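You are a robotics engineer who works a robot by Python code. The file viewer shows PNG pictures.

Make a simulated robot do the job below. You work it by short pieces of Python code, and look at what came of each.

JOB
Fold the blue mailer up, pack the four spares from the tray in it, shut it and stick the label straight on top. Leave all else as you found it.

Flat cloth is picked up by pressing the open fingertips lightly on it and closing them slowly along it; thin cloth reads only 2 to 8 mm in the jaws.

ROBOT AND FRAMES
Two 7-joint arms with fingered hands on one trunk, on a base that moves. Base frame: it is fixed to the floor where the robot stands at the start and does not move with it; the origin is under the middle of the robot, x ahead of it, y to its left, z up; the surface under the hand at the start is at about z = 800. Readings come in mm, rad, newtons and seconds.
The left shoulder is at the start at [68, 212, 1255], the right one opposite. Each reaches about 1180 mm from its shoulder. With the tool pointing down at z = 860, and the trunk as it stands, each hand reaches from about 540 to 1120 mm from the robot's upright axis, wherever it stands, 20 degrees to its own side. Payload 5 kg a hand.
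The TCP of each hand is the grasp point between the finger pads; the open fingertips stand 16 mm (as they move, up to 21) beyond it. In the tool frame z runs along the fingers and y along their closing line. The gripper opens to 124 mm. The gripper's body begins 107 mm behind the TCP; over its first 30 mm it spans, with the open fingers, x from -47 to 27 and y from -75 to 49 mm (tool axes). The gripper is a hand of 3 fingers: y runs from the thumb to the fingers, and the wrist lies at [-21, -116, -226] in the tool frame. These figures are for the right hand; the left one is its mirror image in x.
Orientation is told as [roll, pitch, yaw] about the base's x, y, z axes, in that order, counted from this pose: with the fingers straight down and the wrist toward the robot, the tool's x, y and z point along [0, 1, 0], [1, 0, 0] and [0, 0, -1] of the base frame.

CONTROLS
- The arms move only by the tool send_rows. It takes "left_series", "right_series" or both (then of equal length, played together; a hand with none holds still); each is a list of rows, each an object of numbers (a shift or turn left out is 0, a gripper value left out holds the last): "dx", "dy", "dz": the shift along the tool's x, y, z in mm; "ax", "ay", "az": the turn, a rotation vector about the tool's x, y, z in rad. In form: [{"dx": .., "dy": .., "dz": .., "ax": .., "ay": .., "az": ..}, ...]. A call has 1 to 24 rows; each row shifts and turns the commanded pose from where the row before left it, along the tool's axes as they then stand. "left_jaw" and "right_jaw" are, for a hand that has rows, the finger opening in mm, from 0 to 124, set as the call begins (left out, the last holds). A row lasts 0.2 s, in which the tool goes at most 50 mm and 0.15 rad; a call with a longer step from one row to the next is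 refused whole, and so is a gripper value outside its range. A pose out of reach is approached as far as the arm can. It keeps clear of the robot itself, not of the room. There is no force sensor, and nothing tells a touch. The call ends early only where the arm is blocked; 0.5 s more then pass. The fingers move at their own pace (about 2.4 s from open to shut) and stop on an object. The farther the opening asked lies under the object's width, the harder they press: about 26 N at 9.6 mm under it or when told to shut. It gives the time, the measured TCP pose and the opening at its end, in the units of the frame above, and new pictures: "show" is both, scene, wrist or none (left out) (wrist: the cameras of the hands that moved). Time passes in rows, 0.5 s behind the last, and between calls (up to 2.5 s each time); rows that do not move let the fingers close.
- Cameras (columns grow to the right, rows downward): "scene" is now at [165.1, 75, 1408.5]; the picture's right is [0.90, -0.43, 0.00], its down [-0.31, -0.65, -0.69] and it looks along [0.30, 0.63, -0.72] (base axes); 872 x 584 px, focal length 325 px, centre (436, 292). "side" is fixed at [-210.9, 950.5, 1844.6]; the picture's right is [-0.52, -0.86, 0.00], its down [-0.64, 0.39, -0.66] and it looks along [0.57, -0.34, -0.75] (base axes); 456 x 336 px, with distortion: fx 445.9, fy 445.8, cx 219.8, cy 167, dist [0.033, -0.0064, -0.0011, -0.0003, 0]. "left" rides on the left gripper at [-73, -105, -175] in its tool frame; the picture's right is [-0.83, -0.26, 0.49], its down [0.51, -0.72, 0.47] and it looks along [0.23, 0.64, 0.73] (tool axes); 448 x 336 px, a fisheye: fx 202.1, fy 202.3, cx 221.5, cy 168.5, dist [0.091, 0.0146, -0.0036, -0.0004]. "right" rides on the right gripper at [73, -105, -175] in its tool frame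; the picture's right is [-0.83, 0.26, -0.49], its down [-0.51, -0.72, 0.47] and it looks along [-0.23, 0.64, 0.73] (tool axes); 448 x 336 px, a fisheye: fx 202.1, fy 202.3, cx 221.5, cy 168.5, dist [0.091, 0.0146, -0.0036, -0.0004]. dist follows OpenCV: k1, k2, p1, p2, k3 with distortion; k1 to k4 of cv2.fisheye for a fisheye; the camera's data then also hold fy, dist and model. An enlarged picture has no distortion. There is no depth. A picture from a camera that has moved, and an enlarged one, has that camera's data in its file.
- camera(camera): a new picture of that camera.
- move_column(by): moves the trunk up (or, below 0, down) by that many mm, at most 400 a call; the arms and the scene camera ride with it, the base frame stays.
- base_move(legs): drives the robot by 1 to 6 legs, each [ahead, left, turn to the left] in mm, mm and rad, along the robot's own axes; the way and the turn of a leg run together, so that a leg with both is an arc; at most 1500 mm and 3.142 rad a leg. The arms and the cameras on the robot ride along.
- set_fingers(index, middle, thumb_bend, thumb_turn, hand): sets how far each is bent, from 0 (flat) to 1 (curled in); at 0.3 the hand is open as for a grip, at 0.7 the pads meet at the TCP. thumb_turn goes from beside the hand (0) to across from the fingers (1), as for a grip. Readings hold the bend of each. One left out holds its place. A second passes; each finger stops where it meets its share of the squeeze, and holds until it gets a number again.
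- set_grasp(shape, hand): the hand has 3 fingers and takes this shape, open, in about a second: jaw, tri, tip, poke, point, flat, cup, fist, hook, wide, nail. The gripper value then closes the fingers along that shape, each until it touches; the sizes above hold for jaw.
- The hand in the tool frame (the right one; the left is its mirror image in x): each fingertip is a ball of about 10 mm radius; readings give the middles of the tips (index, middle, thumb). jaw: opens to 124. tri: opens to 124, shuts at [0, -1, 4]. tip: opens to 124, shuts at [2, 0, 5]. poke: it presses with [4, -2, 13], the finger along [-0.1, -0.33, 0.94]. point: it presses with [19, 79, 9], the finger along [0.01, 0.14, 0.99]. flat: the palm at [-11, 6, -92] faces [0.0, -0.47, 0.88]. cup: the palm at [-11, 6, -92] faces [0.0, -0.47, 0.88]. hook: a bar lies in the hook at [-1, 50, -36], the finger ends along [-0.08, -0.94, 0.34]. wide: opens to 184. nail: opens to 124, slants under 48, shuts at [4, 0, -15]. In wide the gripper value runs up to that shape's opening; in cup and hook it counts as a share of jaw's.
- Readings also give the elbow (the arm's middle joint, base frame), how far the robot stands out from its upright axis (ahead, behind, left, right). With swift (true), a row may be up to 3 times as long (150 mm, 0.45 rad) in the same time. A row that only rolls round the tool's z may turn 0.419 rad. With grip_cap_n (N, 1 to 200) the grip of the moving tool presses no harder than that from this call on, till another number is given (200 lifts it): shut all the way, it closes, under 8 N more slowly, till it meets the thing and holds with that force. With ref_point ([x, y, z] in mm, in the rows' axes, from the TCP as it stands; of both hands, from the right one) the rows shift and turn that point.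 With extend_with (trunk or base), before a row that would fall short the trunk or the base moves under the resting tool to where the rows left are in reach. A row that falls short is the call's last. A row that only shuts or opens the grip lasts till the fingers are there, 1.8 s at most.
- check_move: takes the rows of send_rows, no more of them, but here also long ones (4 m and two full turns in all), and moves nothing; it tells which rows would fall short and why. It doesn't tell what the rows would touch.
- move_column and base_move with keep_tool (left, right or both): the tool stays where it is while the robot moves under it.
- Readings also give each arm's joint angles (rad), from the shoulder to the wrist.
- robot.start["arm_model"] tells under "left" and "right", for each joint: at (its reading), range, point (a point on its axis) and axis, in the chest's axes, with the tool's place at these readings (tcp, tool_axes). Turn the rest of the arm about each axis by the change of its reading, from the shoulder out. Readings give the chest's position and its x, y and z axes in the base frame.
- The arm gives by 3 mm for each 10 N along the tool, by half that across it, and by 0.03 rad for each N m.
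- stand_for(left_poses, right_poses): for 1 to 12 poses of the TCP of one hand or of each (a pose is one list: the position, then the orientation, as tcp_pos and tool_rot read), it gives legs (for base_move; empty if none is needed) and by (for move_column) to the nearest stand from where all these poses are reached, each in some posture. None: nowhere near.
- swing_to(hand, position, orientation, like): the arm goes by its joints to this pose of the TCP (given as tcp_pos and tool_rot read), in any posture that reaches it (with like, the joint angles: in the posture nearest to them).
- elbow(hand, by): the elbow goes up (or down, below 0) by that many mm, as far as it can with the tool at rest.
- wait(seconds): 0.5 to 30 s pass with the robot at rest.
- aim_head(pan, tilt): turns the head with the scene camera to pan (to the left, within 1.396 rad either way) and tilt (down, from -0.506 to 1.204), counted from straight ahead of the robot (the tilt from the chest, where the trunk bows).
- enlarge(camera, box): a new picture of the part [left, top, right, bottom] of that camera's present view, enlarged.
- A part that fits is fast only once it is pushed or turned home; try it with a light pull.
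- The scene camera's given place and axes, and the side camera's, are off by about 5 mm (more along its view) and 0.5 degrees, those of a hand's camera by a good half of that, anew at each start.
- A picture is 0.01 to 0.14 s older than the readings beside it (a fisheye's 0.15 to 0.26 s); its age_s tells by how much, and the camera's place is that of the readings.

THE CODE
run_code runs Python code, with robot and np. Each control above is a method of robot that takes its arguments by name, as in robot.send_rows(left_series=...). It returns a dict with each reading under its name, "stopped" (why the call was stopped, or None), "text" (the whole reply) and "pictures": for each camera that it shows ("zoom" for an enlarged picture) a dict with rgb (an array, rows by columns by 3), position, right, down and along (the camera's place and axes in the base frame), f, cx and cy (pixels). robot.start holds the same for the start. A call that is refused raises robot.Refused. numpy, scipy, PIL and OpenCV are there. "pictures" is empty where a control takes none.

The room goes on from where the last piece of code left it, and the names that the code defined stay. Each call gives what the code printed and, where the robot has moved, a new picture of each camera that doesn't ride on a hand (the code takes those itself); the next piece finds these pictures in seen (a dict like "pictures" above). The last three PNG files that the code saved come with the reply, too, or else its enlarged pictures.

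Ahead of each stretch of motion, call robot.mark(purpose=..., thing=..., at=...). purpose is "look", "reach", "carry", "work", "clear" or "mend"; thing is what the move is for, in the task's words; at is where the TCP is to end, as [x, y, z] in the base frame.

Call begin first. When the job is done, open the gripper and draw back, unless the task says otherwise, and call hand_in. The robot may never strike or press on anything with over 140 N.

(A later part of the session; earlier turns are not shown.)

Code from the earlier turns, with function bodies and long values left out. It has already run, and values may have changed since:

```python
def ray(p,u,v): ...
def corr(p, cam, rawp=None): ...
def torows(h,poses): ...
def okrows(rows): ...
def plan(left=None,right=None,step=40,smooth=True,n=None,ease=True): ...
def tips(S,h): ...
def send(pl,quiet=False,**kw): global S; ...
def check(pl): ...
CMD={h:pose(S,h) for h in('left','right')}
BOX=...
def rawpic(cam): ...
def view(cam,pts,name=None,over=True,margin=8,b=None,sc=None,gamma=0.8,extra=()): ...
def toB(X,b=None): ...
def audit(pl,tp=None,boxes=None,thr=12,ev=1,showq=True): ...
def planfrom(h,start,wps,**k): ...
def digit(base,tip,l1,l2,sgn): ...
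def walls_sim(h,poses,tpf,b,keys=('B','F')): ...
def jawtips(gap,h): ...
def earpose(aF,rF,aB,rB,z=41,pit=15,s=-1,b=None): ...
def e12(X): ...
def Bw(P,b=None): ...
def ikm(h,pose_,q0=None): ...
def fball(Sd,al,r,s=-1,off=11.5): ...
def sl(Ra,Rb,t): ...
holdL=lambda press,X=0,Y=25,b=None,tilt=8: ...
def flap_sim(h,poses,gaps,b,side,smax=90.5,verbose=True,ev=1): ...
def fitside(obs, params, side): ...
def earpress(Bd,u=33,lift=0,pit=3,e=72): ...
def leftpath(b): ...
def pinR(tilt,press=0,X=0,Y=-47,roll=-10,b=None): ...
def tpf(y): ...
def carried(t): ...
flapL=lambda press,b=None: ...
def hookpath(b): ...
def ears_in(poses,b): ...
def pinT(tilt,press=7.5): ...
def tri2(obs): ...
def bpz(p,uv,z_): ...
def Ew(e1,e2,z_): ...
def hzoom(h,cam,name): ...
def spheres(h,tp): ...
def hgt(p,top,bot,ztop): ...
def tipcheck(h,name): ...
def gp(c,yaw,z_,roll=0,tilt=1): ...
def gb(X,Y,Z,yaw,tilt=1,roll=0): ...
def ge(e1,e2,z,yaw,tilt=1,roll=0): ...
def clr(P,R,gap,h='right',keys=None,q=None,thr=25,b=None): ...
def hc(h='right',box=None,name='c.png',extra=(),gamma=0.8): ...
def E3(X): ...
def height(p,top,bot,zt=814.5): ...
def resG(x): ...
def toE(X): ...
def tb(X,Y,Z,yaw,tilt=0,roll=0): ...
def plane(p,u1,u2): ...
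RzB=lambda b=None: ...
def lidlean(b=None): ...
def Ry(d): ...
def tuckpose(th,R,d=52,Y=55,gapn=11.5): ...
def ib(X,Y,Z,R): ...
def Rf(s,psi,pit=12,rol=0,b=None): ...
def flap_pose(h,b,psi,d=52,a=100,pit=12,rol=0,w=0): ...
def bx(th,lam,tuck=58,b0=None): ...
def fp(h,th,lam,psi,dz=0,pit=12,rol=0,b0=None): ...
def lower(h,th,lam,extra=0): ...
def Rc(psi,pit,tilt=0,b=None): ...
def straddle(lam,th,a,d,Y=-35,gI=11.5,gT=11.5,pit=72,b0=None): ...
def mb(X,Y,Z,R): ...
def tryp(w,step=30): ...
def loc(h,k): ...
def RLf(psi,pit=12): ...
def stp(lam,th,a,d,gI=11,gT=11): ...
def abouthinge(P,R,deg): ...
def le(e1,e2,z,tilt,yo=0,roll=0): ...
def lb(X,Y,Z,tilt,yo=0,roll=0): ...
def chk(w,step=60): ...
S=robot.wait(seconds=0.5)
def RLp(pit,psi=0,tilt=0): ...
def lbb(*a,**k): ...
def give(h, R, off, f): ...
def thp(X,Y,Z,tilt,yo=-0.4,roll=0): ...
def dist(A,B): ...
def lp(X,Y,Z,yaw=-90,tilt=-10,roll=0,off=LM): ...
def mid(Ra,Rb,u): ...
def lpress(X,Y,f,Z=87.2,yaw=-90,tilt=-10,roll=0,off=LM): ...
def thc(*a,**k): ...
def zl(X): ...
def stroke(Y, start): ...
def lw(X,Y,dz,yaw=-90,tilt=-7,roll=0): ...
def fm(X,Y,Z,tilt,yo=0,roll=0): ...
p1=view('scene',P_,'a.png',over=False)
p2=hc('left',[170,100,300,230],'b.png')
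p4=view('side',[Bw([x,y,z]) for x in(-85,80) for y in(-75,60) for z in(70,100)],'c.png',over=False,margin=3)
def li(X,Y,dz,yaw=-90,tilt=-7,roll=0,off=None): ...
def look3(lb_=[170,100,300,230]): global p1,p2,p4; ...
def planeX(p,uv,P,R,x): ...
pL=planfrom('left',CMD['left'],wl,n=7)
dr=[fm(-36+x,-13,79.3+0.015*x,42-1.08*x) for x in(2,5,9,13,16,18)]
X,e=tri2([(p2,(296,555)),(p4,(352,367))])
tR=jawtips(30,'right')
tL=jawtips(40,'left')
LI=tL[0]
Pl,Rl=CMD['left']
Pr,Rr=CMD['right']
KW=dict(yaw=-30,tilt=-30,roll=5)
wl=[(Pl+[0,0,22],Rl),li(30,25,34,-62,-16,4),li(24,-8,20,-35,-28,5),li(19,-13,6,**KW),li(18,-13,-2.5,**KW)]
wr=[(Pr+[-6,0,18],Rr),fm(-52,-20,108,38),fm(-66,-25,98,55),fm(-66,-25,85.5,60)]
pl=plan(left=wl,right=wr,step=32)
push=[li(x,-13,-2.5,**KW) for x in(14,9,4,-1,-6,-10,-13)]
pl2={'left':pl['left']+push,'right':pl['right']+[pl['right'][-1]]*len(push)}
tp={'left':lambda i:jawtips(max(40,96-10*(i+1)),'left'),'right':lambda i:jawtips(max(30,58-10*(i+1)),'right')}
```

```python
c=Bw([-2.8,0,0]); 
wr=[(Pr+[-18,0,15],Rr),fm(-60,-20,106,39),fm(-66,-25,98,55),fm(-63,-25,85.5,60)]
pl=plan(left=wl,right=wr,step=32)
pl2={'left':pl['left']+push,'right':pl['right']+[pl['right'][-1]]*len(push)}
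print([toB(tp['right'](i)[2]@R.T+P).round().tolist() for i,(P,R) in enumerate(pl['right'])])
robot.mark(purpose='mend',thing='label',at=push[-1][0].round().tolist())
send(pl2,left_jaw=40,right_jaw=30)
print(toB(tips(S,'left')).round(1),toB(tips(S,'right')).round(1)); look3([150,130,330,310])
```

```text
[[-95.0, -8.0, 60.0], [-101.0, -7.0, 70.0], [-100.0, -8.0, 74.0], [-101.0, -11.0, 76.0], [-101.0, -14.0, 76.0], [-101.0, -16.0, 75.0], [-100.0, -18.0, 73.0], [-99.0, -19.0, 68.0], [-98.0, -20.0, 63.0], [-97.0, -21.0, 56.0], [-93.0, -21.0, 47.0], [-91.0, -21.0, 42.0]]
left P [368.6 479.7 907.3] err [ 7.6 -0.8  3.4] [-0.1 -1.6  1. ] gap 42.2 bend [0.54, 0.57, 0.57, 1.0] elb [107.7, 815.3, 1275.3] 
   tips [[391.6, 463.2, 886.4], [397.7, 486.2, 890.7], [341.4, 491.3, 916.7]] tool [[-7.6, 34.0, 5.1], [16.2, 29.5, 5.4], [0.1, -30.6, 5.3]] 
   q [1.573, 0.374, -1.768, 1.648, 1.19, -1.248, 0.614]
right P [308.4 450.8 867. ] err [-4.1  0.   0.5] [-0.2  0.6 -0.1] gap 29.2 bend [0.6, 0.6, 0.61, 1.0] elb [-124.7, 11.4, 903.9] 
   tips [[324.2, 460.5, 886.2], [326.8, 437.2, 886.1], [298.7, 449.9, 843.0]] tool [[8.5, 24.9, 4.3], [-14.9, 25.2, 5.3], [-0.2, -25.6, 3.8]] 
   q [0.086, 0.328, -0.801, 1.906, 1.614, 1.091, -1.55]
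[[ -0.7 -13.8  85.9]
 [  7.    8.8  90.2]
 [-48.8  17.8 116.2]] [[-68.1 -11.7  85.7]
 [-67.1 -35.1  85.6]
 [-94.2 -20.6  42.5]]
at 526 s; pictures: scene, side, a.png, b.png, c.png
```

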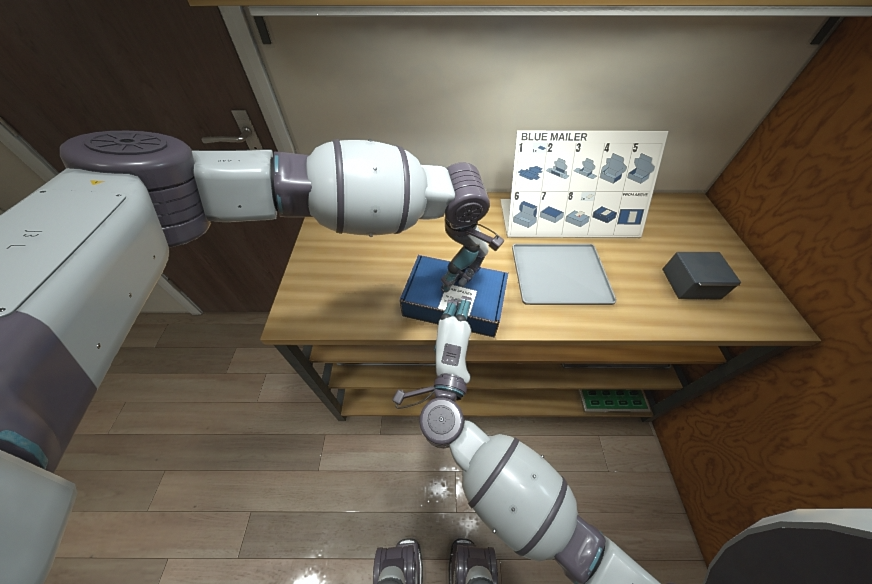

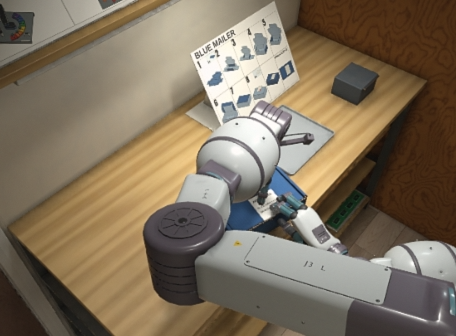

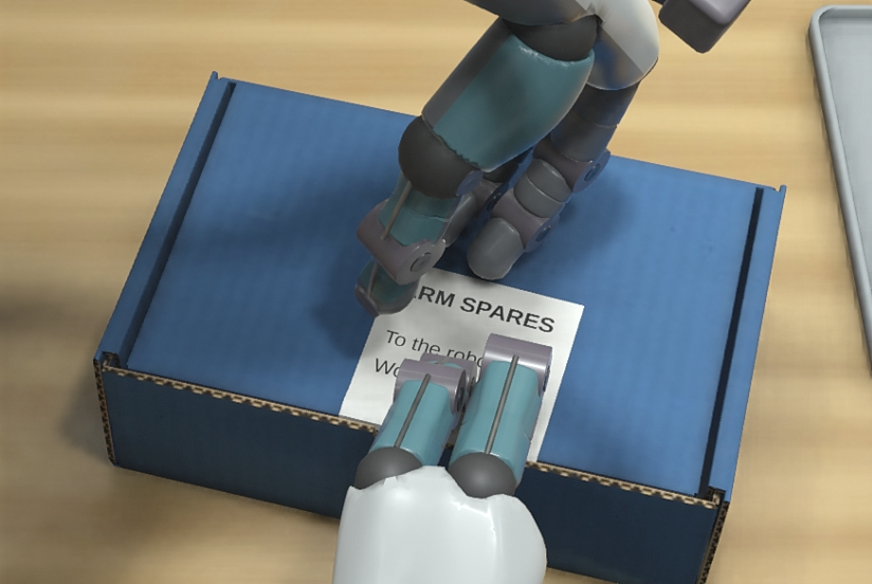

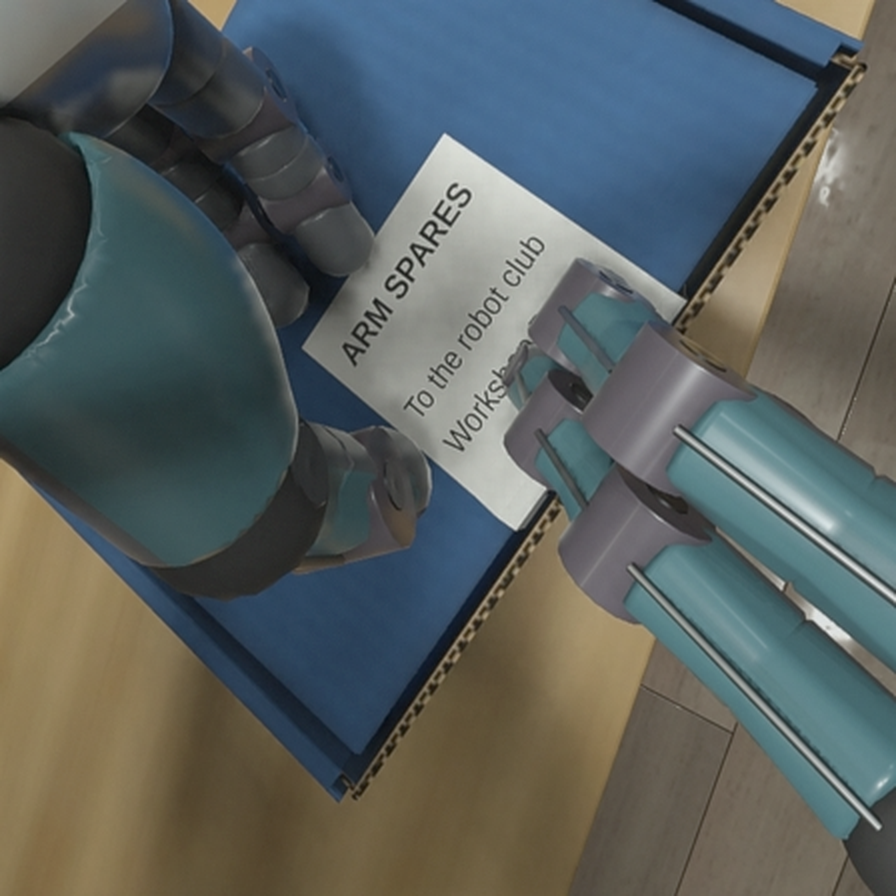

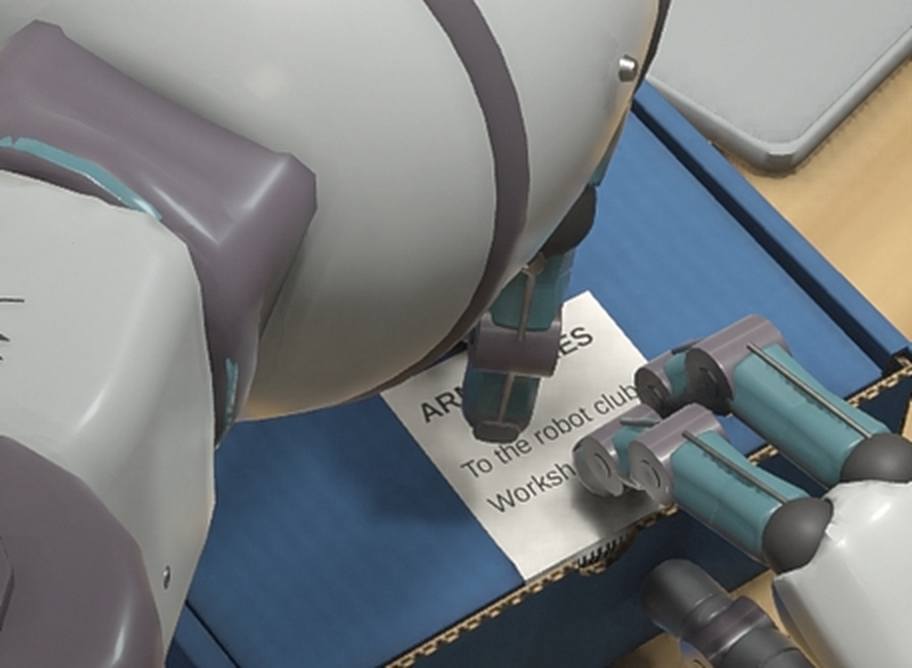

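```python
pL=[li(x,-13,-2.8,**KW) for x in(-14,-16,-18)]; pR=[fm(x,-25,85.5,60) for x in(-62,-60.5,-59.5)]
robot.mark(purpose='mend',thing='label',at=pL[-1][0].round().tolist())
send({'left':pL,'right':pR})
print(toB(tips(S,'left')).round(1),toB(tips(S,'right')).round(1)); look3([150,130,330,310])
```

```text
left P [365.  479.7 909.9] err [ 9.  -0.5  6.4] [-0.2 -2.1  1.3] gap 41.8 bend [0.54, 0.57, 0.57, 1.0] elb [106.2, 814.8, 1281.2] 
   tips [[388.0, 464.2, 889.7], [394.2, 486.3, 893.5], [337.6, 491.1, 919.1]] tool [[-6.8, 33.3, 5.0], [16.2, 29.5, 5.4], [0.1, -30.6, 5.3]] 
   q [1.58, 0.377, -1.78, 1.66, 1.187, -1.239, 0.632]
right P [308.4 451.3 867.5] err [-7.6  0.3  1. ] [-0.2  1.  -0.3] gap 31.1 bend [0.6, 0.6, 0.6, 1.0] elb [-123.0, 10.4, 902.5] 
   tips [[324.3, 460.9, 886.6], [326.8, 437.6, 886.4], [298.0, 449.8, 841.8]] tool [[8.5, 24.9, 4.3], [-14.9, 25.2, 5.3], [-0.7, -27.4, 4.2]] 
   q [0.084, 0.325, -0.799, 1.908, 1.625, 1.087, -1.559]
[[ -4.1 -12.5  89.2]
 [  3.5   9.2  93. ]
 [-52.5  17.9 118.6]] [[-67.9 -11.3  86.1]
 [-67.  -34.7  85.9]
 [-94.9 -20.5  41.3]]
at 527 s; pictures: scene, side, a.png, b.png, c.png
```

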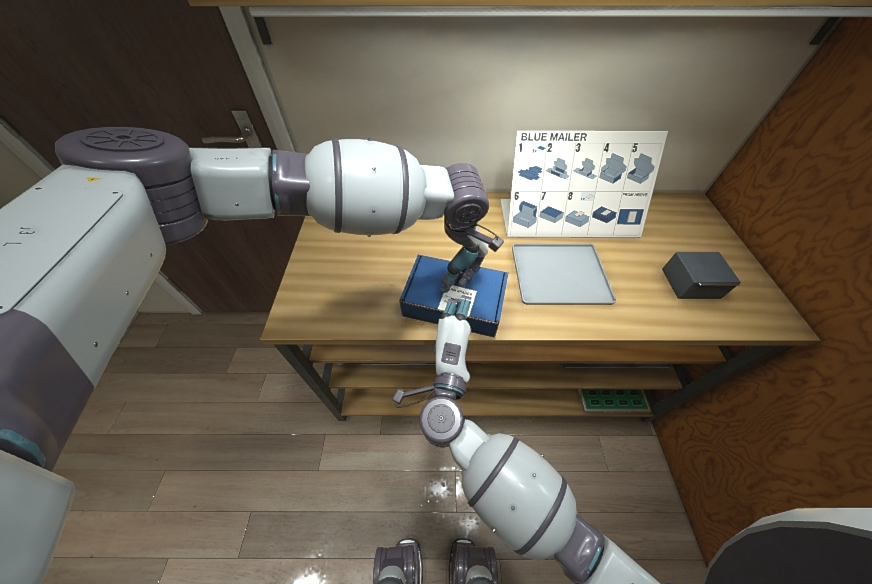

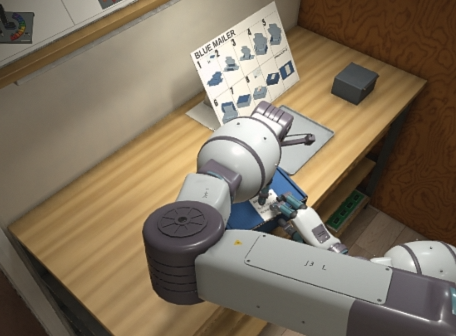

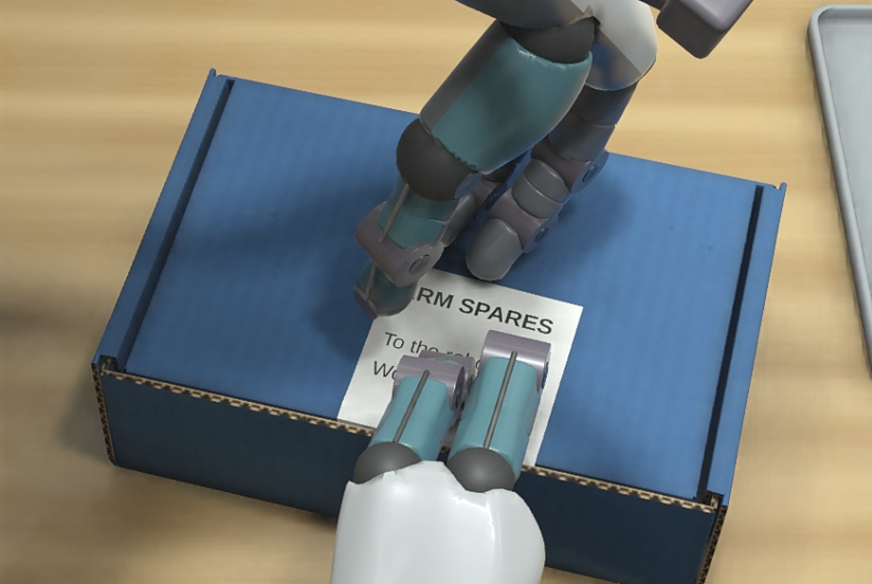

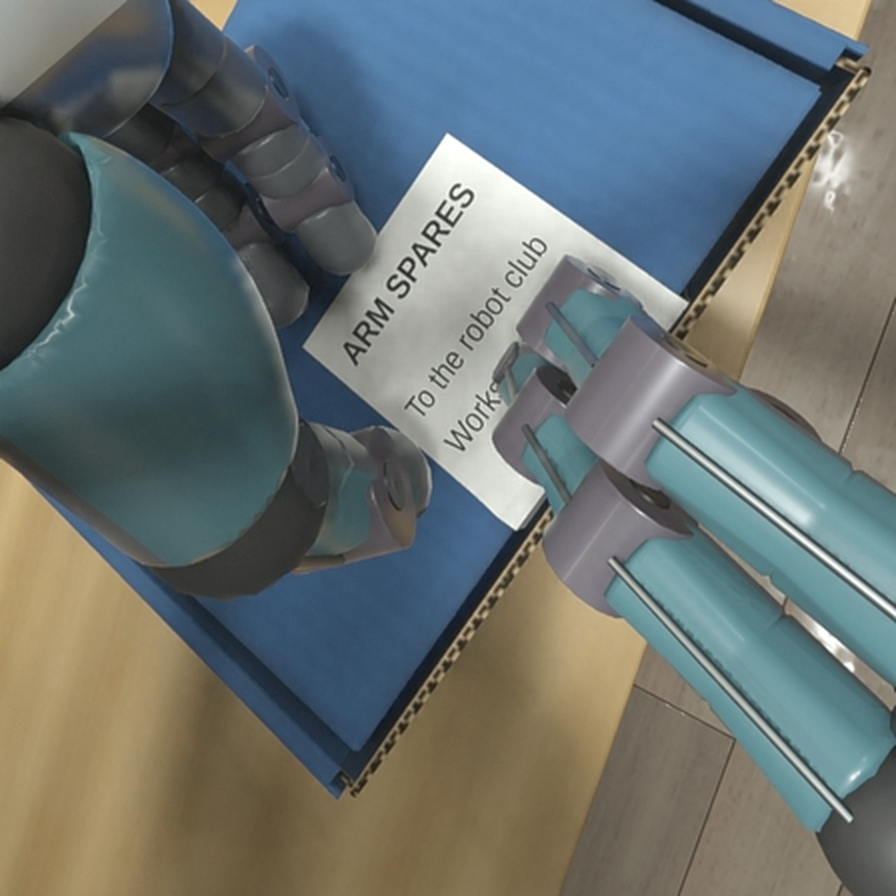

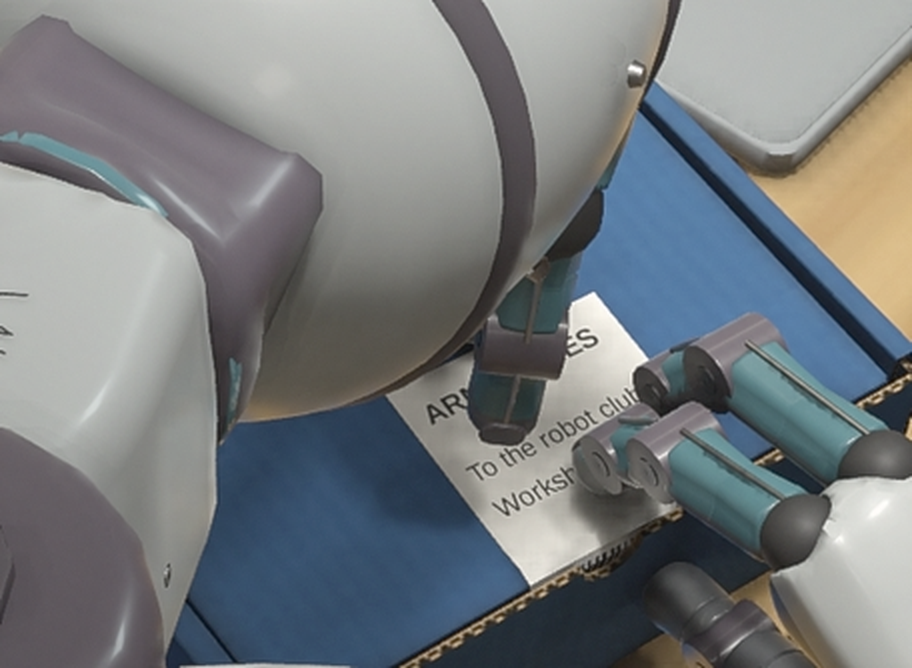

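```python
pL=[li(x,-13,-2.5,**KW) for x in(-13,-7,-3)]; pR=[fm(x,-25,z,60) for x,z in((-62,85.5),(-65,87),(-67,90))]
r2=planfrom('right',pR[-1],[fm(-60,-29,92,45),fm(-51,-32,89,31),fm(-49,-32,85,29),fm(-48,-32,80.5,29)],n=8)
pL+=[pL[-1]]*len(r2); pR+=r2
l3=[li(x,-13,-2.5,**KW) for x in(-7,-11,-14)]+[li(x,-13,z,**KW) for x,z in((-14,-1),(-14,0.5),(-14,2),(-14,3.5),(-14,5.5),(-13.5,8),(-13,10.5))]
pL+=l3; pR+=[fm(-47,-32,80.5,29)]*len(l3)
pl={'left':pL,'right':pR}
audit(pl,{'left':tL,'right':tR},thr=-30,ev=2); check(pl)
print([toB(tR[2]@R.T+P).round().tolist() for P,R in pR[:12]])
```

```text
0 hands 16 thumb/index
2 hands 24 thumb/index
4 hands 22 thumb/index
6 hands 18 thumb/index
8 hands 12 thumb/index
10 hands 10 thumb/index
12 hands 6 thumb/index
14 hands 5 thumb/index
16 hands 5 thumb/index
18 hands 6 thumb/index
20 hands 7 thumb/index
left q end [ 1.59  0.37 -1.77  1.65  1.23 -1.26  0.59] min margin 0.75 j 6 elb [ 108.  815. 1285.]
right q end [ 0.13  0.26 -0.64  2.12  2.4   1.22 -2.17] min margin 0.38 j 4 elb [-110.   44.  897.]
21 rows: every row is in reach
left fingertips at the last pose, as now bent (base frame): [[382.0, 463.0, 895.0], [390.0, 485.0, 899.0], [334.0, 491.0, 928.0]]
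right fingertips at the last pose, as now bent (base frame): [[346.0, 455.0, 881.0], [347.0, 431.0, 881.0], [300.0, 442.0, 856.0]]
[[-90.0, -21.0, 42.0], [-93.0, -21.0, 44.0], [-95.0, -21.0, 47.0], [-95.0, -21.0, 49.0], [-96.0, -22.0, 52.0], [-97.0, -24.0, 55.0], [-98.0, -25.0, 58.0], [-98.0, -26.0, 61.0], [-97.0, -27.0, 63.0], [-95.0, -28.0, 63.0], [-94.0, -28.0, 57.0], [-93.0, -28.0, 57.0]]
at 527 s; pictures: scene, side
```

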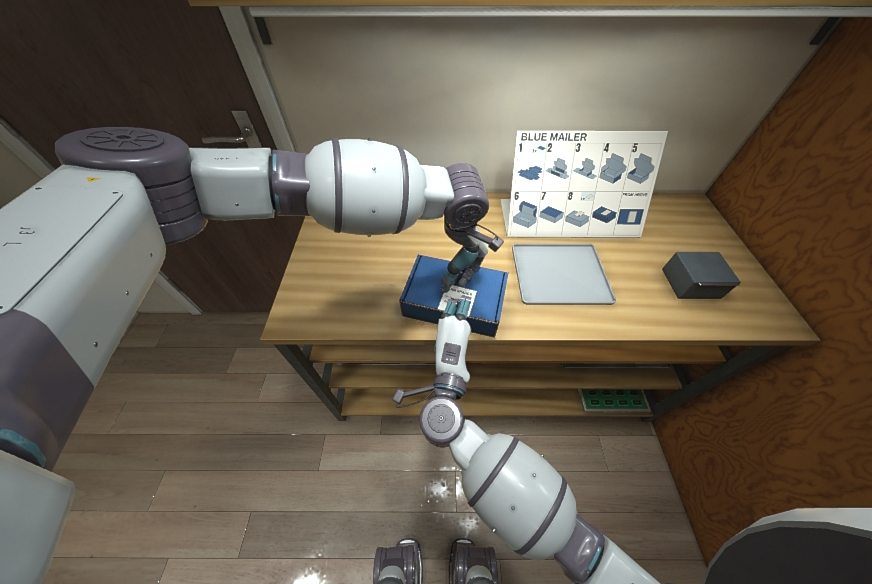

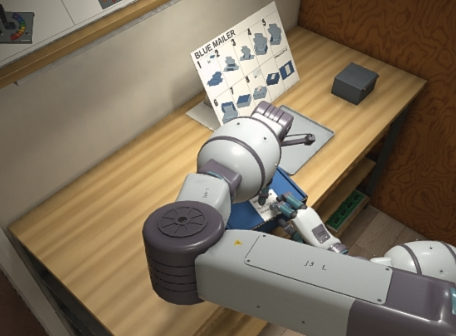

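```python
pR=pR[:3]+planfrom('right',pR[2],[fm(-60,-32,92,45),fm(-51,-38,89,31),fm(-49,-38,85,29),fm(-48,-38,80.5,29)],n=8)+[fm(-47,-38,80.5,29)]*len(l3)
pl={'left':pL,'right':pR}
robot.mark(purpose='mend',thing='label',at=pL[-1][0].round().tolist())
send(pl)
print(toB(tips(S,'left')).round(1),toB(tips(S,'right')).round(1)); look3([150,130,330,310])
```

```text
left P [360.5 478.5 916.3] err [-0.5 -2.  -0.6] [ 0.1 -0.1  0.1] gap 40.6 bend [0.57, 0.57, 0.57, 1.0] elb [109.0, 815.1, 1280.4] 
   tips [[378.4, 463.8, 896.9], [390.7, 483.1, 900.6], [333.7, 490.4, 926.5]] tool [[-7.3, 28.8, 5.5], [15.6, 30.4, 2.9], [0.1, -30.6, 5.3]] 
   q [1.581, 0.374, -1.766, 1.653, 1.222, -1.265, 0.593]
right P [321.1 439.1 878.1] err [-0.8  0.7  5.2] [-0.1 -0.5 -0.2] gap 29.3 bend [0.6, 0.6, 0.61, 1.0] elb [-104.3, 32.8, 897.8] 
   tips [[344.3, 448.6, 886.4], [346.6, 425.9, 885.9], [301.6, 438.3, 862.2]] tool [[7.9, 24.8, 4.4], [-14.9, 25.2, 5.3], [0.5, -24.8, 4.3]] 
   q [0.138, 0.281, -0.648, 2.133, 2.402, 1.23, -2.157]
[[-13.7 -12.2  96.4]
 [ -0.2   6.2 100.1]
 [-56.5  17.5 126. ]] [[-48.8 -25.   85.9]
 [-48.1 -47.8  85.4]
 [-92.1 -32.3  61.7]]
at 533 s; pictures: scene, side, a.png, b.png, c.png
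```

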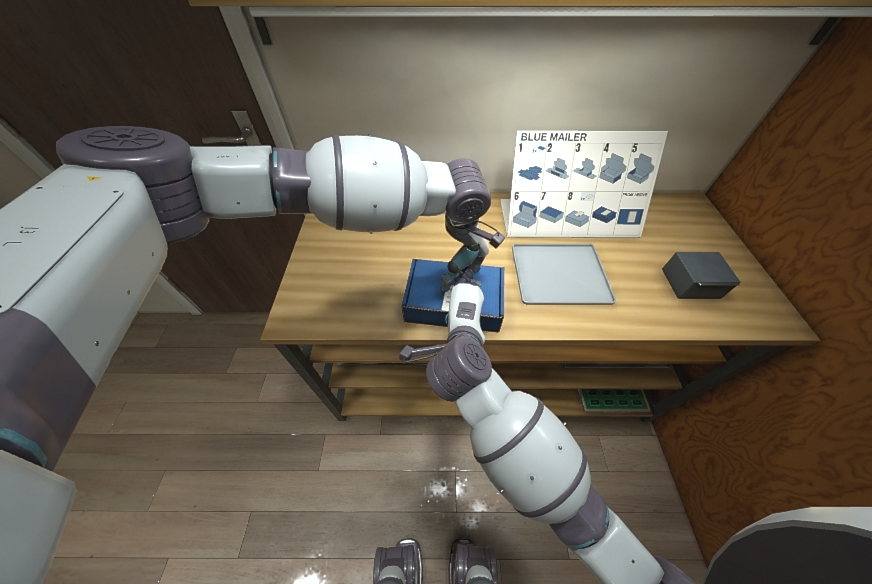

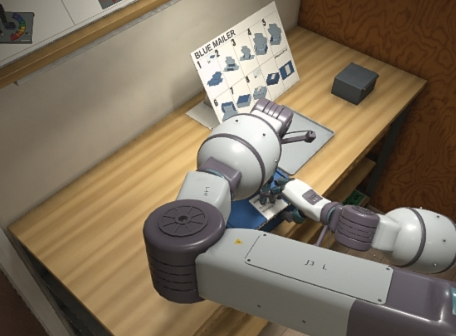

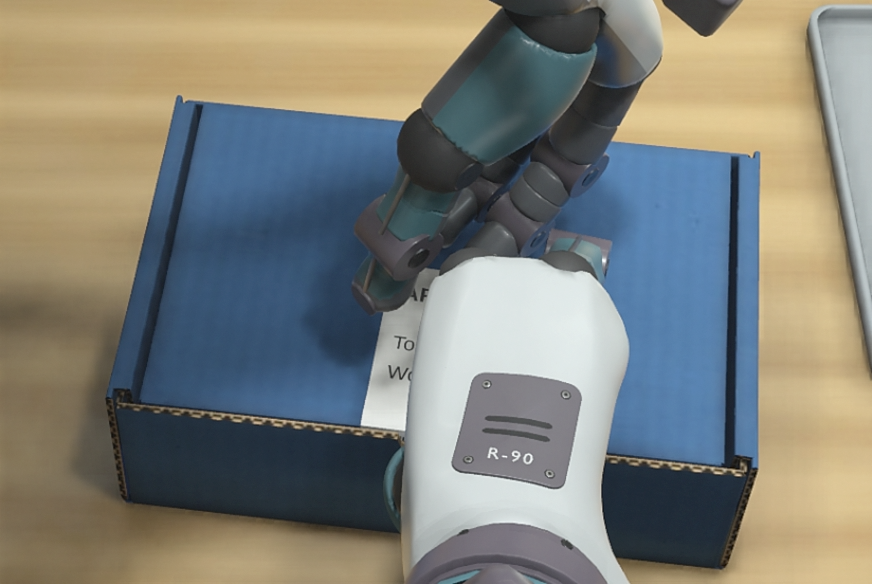

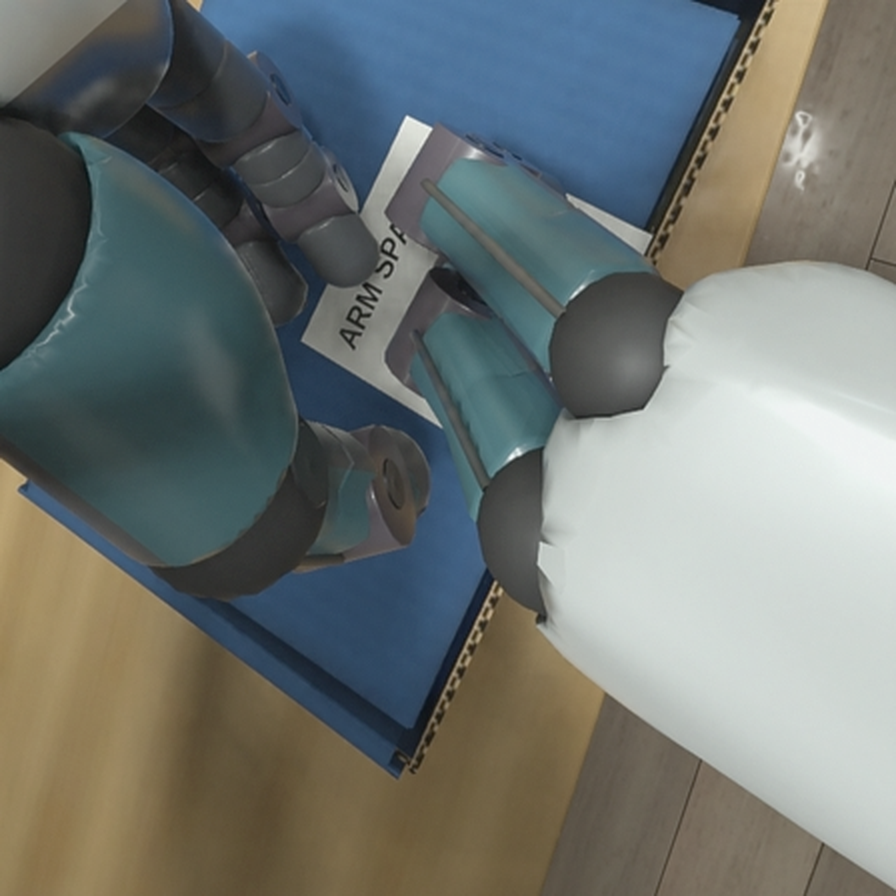

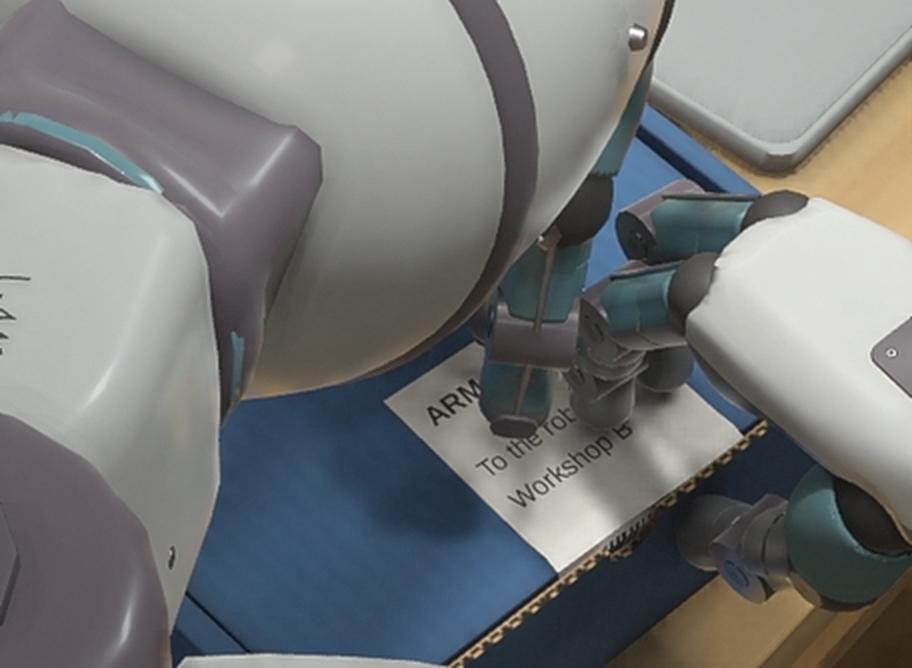

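```python
REF={'BLs':(79.9,122.6,78.5),'BRs':(79.1,-120.7,78.5),'FLs':(-75.0,124.0,78.5),'FRs':(-76.5,-121.0,78.5),'FLb':(-74.1,123.5,1.5),'FRb':(-74.8,-120.0,1.5)}
def refit(p,obs):
    A=np.array([REF[k][:2] for k in obs]); Bq=np.array([bpz(p,uv,800.5+REF[k][2])[:2] for k,uv in obs.items()])
    a,b=A-A.mean(0),Bq-Bq.mean(0); th=np.arctan2((a[:,0]*b[:,1]-a[:,1]*b[:,0]).sum(),(a*b).sum()); R2=np.array([[np.cos(th),-np.sin(th)],[np.sin(th),np.cos(th)]])
    t=Bq.mean(0)-R2@A.mean(0); BOX['x'],BOX['y'],BOX['yaw']=float(t[0]),float(t[1]),float(np.degrees(th))
    print('BOX',t.round(1),round(BOX['yaw'],2),'res',np.abs(A@R2.T+t-Bq).max().round(1))
refit(p1,{'BLs':(179,96),'BRs':(758,152),'FLs':(107,400),'FRs':(757,469),'FLb':(125,499),'FRb':(725,568)})
for n_,uv,z in(('lidFL',(141,401),875.5),('lidFR',(724,463),875.5),('lidBL',(203,104),878),('lidBR',(732,155),878),('wallL',(119,406),878.5),('wallR',(742,472),878.5),('labL',(361,424),877),('labL2',(381,313),877)): print(n_,toB(bpz(p1,uv,z)).round(1))
X,e=tri2([(p2,(301,340)),(p4,(385,402))]); print('FL',toB(X).round(1),e)
print('FL',toB(bpz(p2,(301,340),876.5)).round(1),toB(bpz(p4,(385,402),876.5)).round(1),'FR',toB(bpz(p2,(407,116),876.5)).round(1),'foldR',toB(bpz(p2,(648,232),877)).round(1))
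print(toB(tips(S,'left')).round(1),toB(tips(S,'right')).round(1))
pf=rawpic('scene'); 
for uv in((300,340),(450,341),(600,341)):
    o,d=ray(corr(pf,'scene'),*uv); print('table edge',toB(o+d*(800.5-o[2])/d[2]).round())
```

```text
BOX [381.  475.7] 10.77 res 1.5
lidFL [-73.1 111.5  75. ]
lidFR [ -73.5 -108.7   75. ]
lidBL [ 78.1 112.   77.5]
lidBR [  77.3 -110.1   77.5]
wallL [-78.4 118.7  78. ]
wallR [ -78.6 -114.9   78. ]
labL [-74.1  27.2  76.5]
labL2 [-21.3  25.4  76.5]
FL [ 2.4 24.6 78.5] 0.04584494218655561
FL [ 3.2 25.5 76. ] [ 3.7 23.2 76. ] FR [ -1.1 -50.4  76. ] foldR [-74.9 -47.   76.5]
[[ -4.8 -11.2  96.4]
 [ 10.9   5.4 100.1]
 [-43.7  23.3 126. ]] [[-41.1 -19.8  85.9]
 [-43.1 -42.5  85.4]
 [-85.  -21.9  61.7]]
table edge [-158.  374.    0.]
table edge [-114.    1.    0.]
table edge [ -67. -371.    0.]
at 533 s; pictures: none, as the robot has not moved
```

```python
BOX['F']=88.5; BOX['B']=85; BOX['lid']=96.3
tR=jawtips(50,'right'); FM=(tR[0]+tR[1])/2
Pl,Rl=CMD['left']; Pr,Rr=CMD['right']
print(toB(Pr+Rr@FM),toB(Pl+Rl@LI))
wr=[(Pr+RzB()@[-6,-2,17],Rr),fm(-46,-66,104,31,-4),fm(-48,-86,95,32,-4),fm(-48,-86,85,32,-4),fm(-47,-86,77,32,-4)]
wl=[li(8,-18,17,**KW),li(20,-34,14,**KW),li(20,-40,6,**KW),li(20,-40,3,**KW)]
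pl=plan(left=wl,right=wr,n=9)
pR=pl['right']+[fm(x,-86,77,32,-4) for x in(-44,-41,-38.5,-37,-36,-35,-34.5,-34,-34,-34)]
pL=pl['left']+[li(20,-40,1,**KW),li(19,-40,-1.5,**KW)]+[li(x,-40,-3,**KW) for x in(17,13,9,5,1,-3,-7,-10)]
pl2={'left':pL,'right':pR}
tp={'left':tL,'right':lambda i:jawtips(min(50,30+10*(i+1)),'right')}
audit(pl2,tp,thr=5); check(pl2)
for i,(P,R) in enumerate(pL): print(toB(tL@R.T+P).round().tolist(),toB(tp['right'](i)@pR[i][1].T+pR[i][0]).round().tolist())
```

```text
[-32.66 -33.32  85.05] [ -3.43 -10.99  97.02]
0 hands 11 thumb/index; r F 1 thumb; r lid 5 middle
1 hands 11 thumb/index
2 hands 17 thumb/index
3 hands 30 thumb/index
7 r lid -4 middle; r dR 3 middle
8 l lid 5 index; r lid -7 middle; r dR 2 middle
9 l lid 3 index; r lid -8 middle; r dR 2 middle
10 l lid 0 index; r lid -8 middle; r dR 2 middle
11 hands 40 thumb/index; l lid -1 index; r lid -8 middle; r dR 2 middle
12 hands 38 thumb/index; l lid -1 index; r lid -8 middle; r dR 2 middle
13 hands 36 thumb/index; l lid -1 index; r lid -8 middle; r dR 2 middle
14 hands 34 index/index; l lid -1 index; r lid -8 middle; r dR 2 middle
15 hands 30 index/index; l lid -1 index; r lid -8 middle; r dR 2 middle
16 hands 27 index/index; l lid -1 index; r F 5 thumb; r lid -8 middle; r dR 2 middle
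17 hands 24 index/index; l lid -1 index; r F 5 thumb; r lid -8 middle; r dR 2 middle
18 hands 22 index/index; l lid -1 index; r F 5 thumb; r lid -8 middle; r dR 2 middle
left q end [ 1.56  0.32 -1.77  1.63  1.2  -1.29  0.74] min margin 0.7 j 2 elb [ 118.  794. 1271.]
right q end [ 0.07  0.41 -0.59  2.16  2.43  1.09 -2.08] min margin 0.3 j 4 elb [-112.  -33.  919.]
19 rows: every row is in reach
left fingertips at the last pose, as now bent (base frame): [[378.0, 436.0, 883.0], [387.0, 458.0, 886.0], [331.0, 457.0, 914.0]]
right fingertips at the last pose, as now bent (base frame): [[353.0, 396.0, 872.0], [356.0, 373.0, 872.0], [312.0, 383.0, 846.0]]
[[-3.0, -11.0, 98.0], [11.0, 9.0, 100.0], [-42.0, 24.0, 130.0]] [[-38.0, -21.0, 89.0], [-40.0, -45.0, 89.0], [-92.0, -23.0, 62.0]]
[[-1.0, -11.0, 101.0], [13.0, 9.0, 103.0], [-41.0, 22.0, 132.0]] [[-37.0, -23.0, 101.0], [-39.0, -47.0, 101.0], [-100.0, -23.0, 69.0]]
[[2.0, -13.0, 103.0], [15.0, 7.0, 105.0], [-39.0, 19.0, 134.0]] [[-40.0, -29.0, 103.0], [-42.0, -53.0, 102.0], [-102.0, -31.0, 70.0]]
[[6.0, -15.0, 104.0], [19.0, 5.0, 106.0], [-36.0, 16.0, 135.0]] [[-43.0, -42.0, 104.0], [-45.0, -67.0, 103.0], [-105.0, -45.0, 69.0]]
[[11.0, -19.0, 104.0], [23.0, 2.0, 106.0], [-31.0, 11.0, 135.0]] [[-46.0, -56.0, 104.0], [-48.0, -80.0, 103.0], [-108.0, -60.0, 69.0]]
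[[18.0, -28.0, 102.0], [30.0, -7.0, 104.0], [-24.0, 3.0, 134.0]] [[-48.0, -70.0, 99.0], [-49.0, -94.0, 99.0], [-109.0, -74.0, 64.0]]
[[21.0, -36.0, 99.0], [33.0, -14.0, 101.0], [-22.0, -5.0, 131.0]] [[-48.0, -73.0, 90.0], [-49.0, -98.0, 89.0], [-109.0, -77.0, 54.0]]
[[21.0, -39.0, 93.0], [33.0, -18.0, 95.0], [-22.0, -8.0, 124.0]] [[-47.0, -73.0, 81.0], [-49.0, -98.0, 80.0], [-109.0, -77.0, 45.0]]
[[21.0, -39.0, 90.0], [33.0, -18.0, 92.0], [-22.0, -8.0, 122.0]] [[-47.0, -73.0, 77.0], [-48.0, -98.0, 76.0], [-108.0, -77.0, 41.0]]
[[21.0, -39.0, 88.0], [33.0, -18.0, 90.0], [-22.0, -8.0, 120.0]] [[-44.0, -73.0, 77.0], [-45.0, -98.0, 76.0], [-105.0, -77.0, 41.0]]
[[20.0, -39.0, 86.0], [32.0, -18.0, 87.0], [-23.0, -8.0, 117.0]] [[-41.0, -73.0, 77.0], [-42.0, -98.0, 76.0], [-102.0, -77.0, 41.0]]
[[18.0, -39.0, 84.0], [30.0, -18.0, 86.0], [-25.0, -8.0, 116.0]] [[-38.0, -73.0, 77.0], [-40.0, -98.0, 76.0], [-99.0, -77.0, 41.0]]
[[14.0, -39.0, 84.0], [26.0, -18.0, 86.0], [-29.0, -8.0, 115.0]] [[-37.0, -73.0, 77.0], [-38.0, -98.0, 76.0], [-98.0, -77.0, 41.0]]
[[10.0, -39.0, 84.0], [22.0, -18.0, 86.0], [-33.0, -8.0, 115.0]] [[-36.0, -73.0, 77.0], [-37.0, -98.0, 76.0], [-97.0, -77.0, 41.0]]
[[6.0, -39.0, 84.0], [18.0, -18.0, 86.0], [-37.0, -8.0, 115.0]] [[-35.0, -73.0, 77.0], [-36.0, -98.0, 76.0], [-96.0, -77.0, 41.0]]
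[[2.0, -39.0, 84.0], [14.0, -18.0, 86.0], [-41.0, -8.0, 115.0]] [[-34.0, -73.0, 77.0], [-36.0, -98.0, 76.0], [-95.0, -77.0, 41.0]]
[[-2.0, -39.0, 84.0], [10.0, -18.0, 86.0], [-45.0, -8.0, 115.0]] [[-34.0, -73.0, 77.0], [-35.0, -98.0, 76.0], [-95.0, -77.0, 41.0]]
[[-6.0, -39.0, 84.0], [6.0, -18.0, 86.0], [-49.0, -8.0, 115.0]] [[-34.0, -73.0, 77.0], [-35.0, -98.0, 76.0], [-95.0, -77.0, 41.0]]
[[-9.0, -39.0, 84.0], [3.0, -18.0, 85.0], [-52.0, -8.0, 115.0]] [[-34.0, -73.0, 77.0], [-35.0, -98.0, 76.0], [-95.0, -77.0, 41.0]]
at 533 s; pictures: scene, side
```

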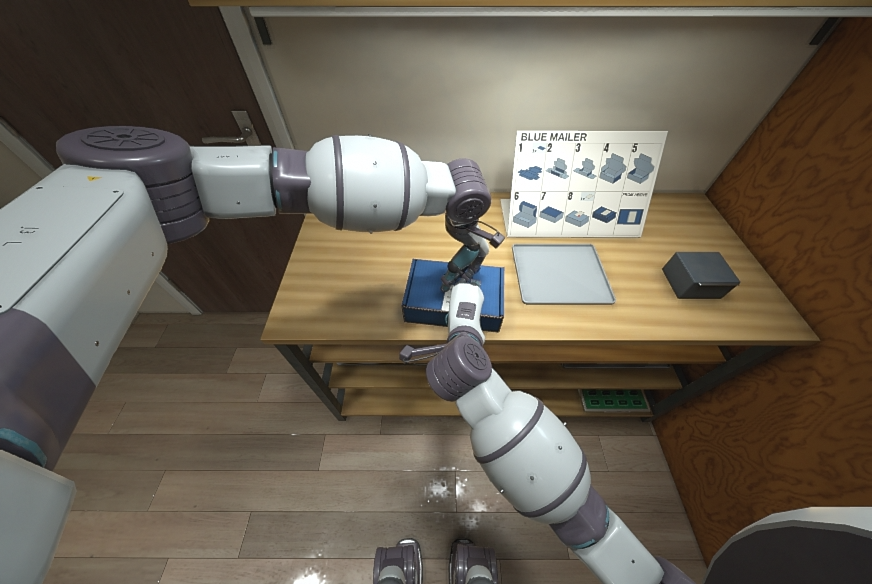

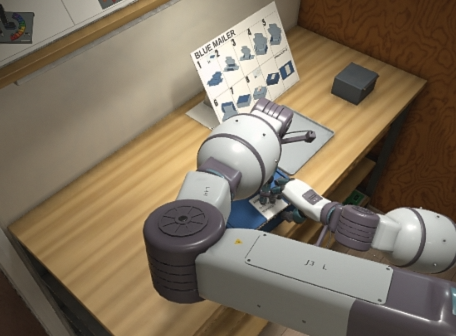

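```python
pR=[(Pr+RzB()@[-5,-1,10],Rr)]+pl['right'][1:]+[fm(x,-86,77,32,-4) for x in(-45,-42.5,-40.5,-39.5,-39,-38,-37,-36,-35,-34.5)]
robot.mark(purpose='mend',thing='label',at=pL[-1][0].round().tolist())
send({'left':pL,'right':pR},right_jaw=50)
print(toB(tips(S,'left')).round(1),toB(tips(S,'right')).round(1)); look3([150,130,330,310])
```

```text
left P [361.3 452.1 904.6] err [2.6 2.4 1.1] [-0.1 -1.3  0.7] gap 41.3 bend [0.58, 0.57, 0.57, 1.0] elb [118.1, 797.3, 1275.6] 
   tips [[381.3, 439.8, 885.6], [391.0, 460.4, 889.5], [333.0, 460.6, 914.2]] tool [[-7.3, 28.8, 5.5], [15.6, 30.4, 2.9], [0.1, -30.6, 5.3]] 
   q [1.566, 0.328, -1.775, 1.641, 1.18, -1.276, 0.766]
right P [325.9 384.9 869.5] err [-4.2 -0.4  6.6] [-0.2 -1.2 -0.4] gap 50.6 bend [0.54, 0.53, 0.53, 1.0] elb [-114.6, -33.4, 919.1] 
   tips [[355.7, 397.5, 884.7], [359.3, 372.7, 885.2], [296.9, 381.8, 847.3]] tool [[9.1, 34.3, 4.2], [-16.0, 35.2, 4.4], [0.3, -36.5, 2.6]] 
   q [0.061, 0.412, -0.593, 2.168, 2.398, 1.096, -2.077]
[[ -6.4 -35.3  85.1]
 [  6.9 -16.9  89. ]
 [-50.   -5.9 113.7]] [[ -39.5  -72.1   84.2]
 [ -40.5  -97.2   84.7]
 [-100.1  -76.5   46.8]]
at 537 s; pictures: scene, side, a.png, b.png, c.png
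```

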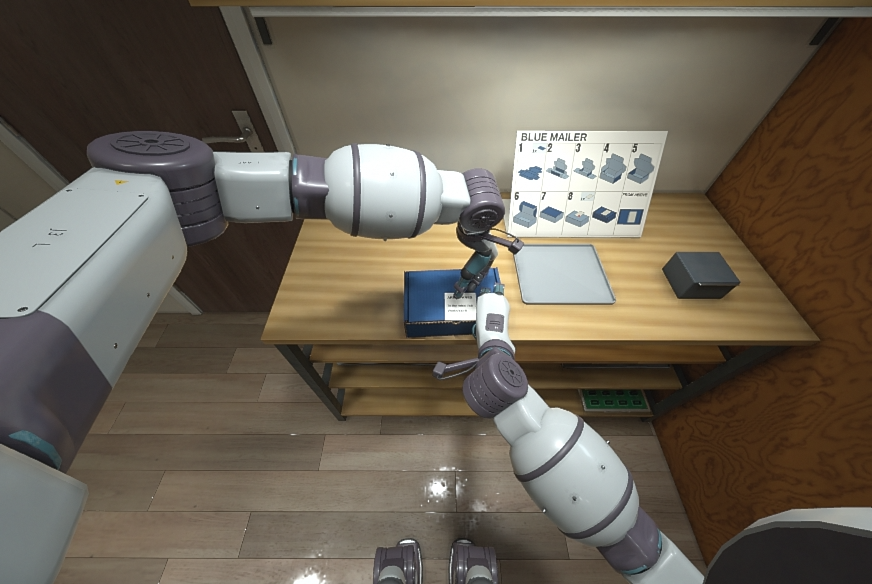

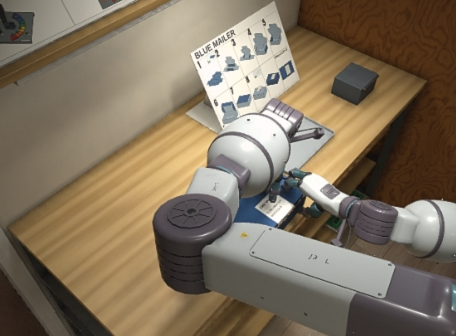

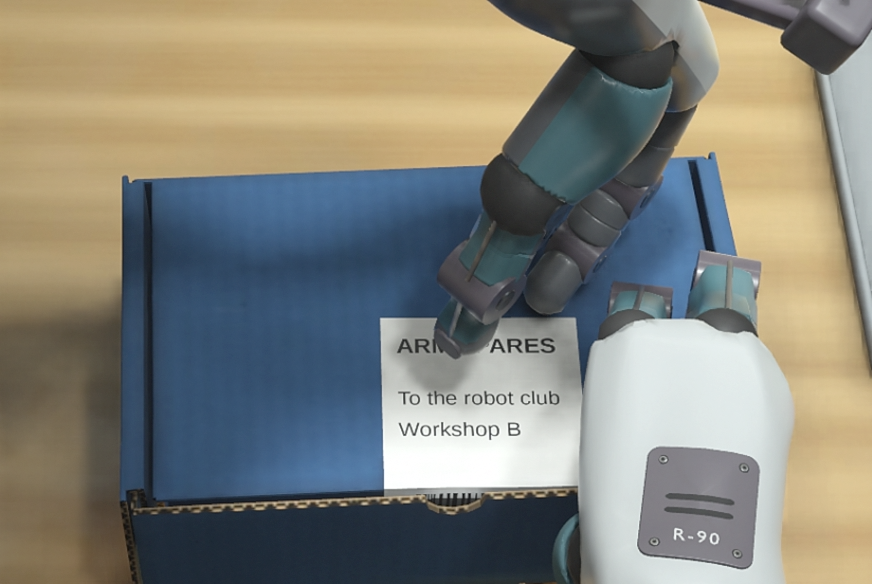

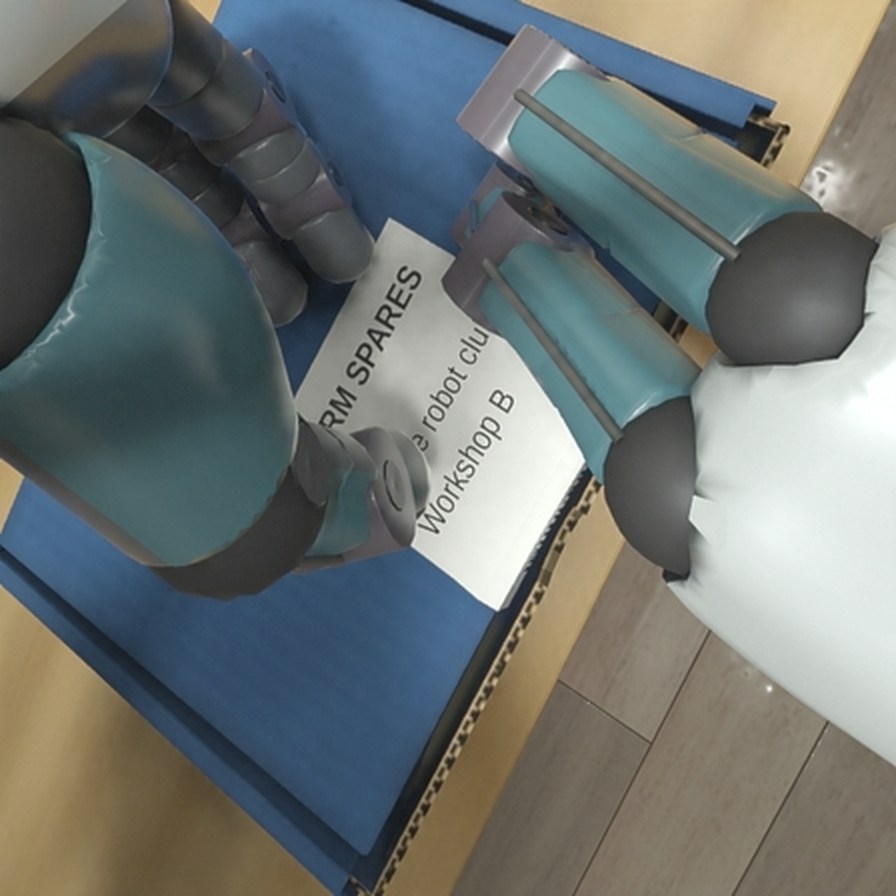

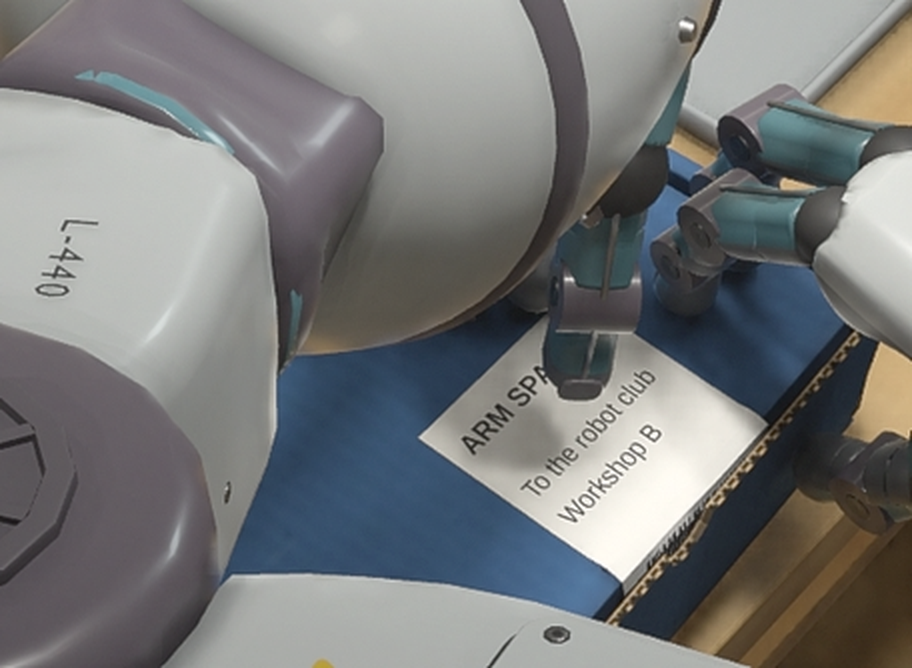

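```python
P_=[Bw([x,y,z]) for x in(-105,85) for y in(-130,135) for z in(0,80)]
p1=view('scene',P_,'a.png',over=False)
pb=hc('left',[225,195,285,275],'b.png',gamma=0.6)
pc=view('side',[Bw([x,y,z]) for x in(-100,-60) for y in(-60,35) for z in(70,85)],'c.png',over=False,margin=1)
```

```text
at 537 s; pictures: a.png, b.png, c.png
```

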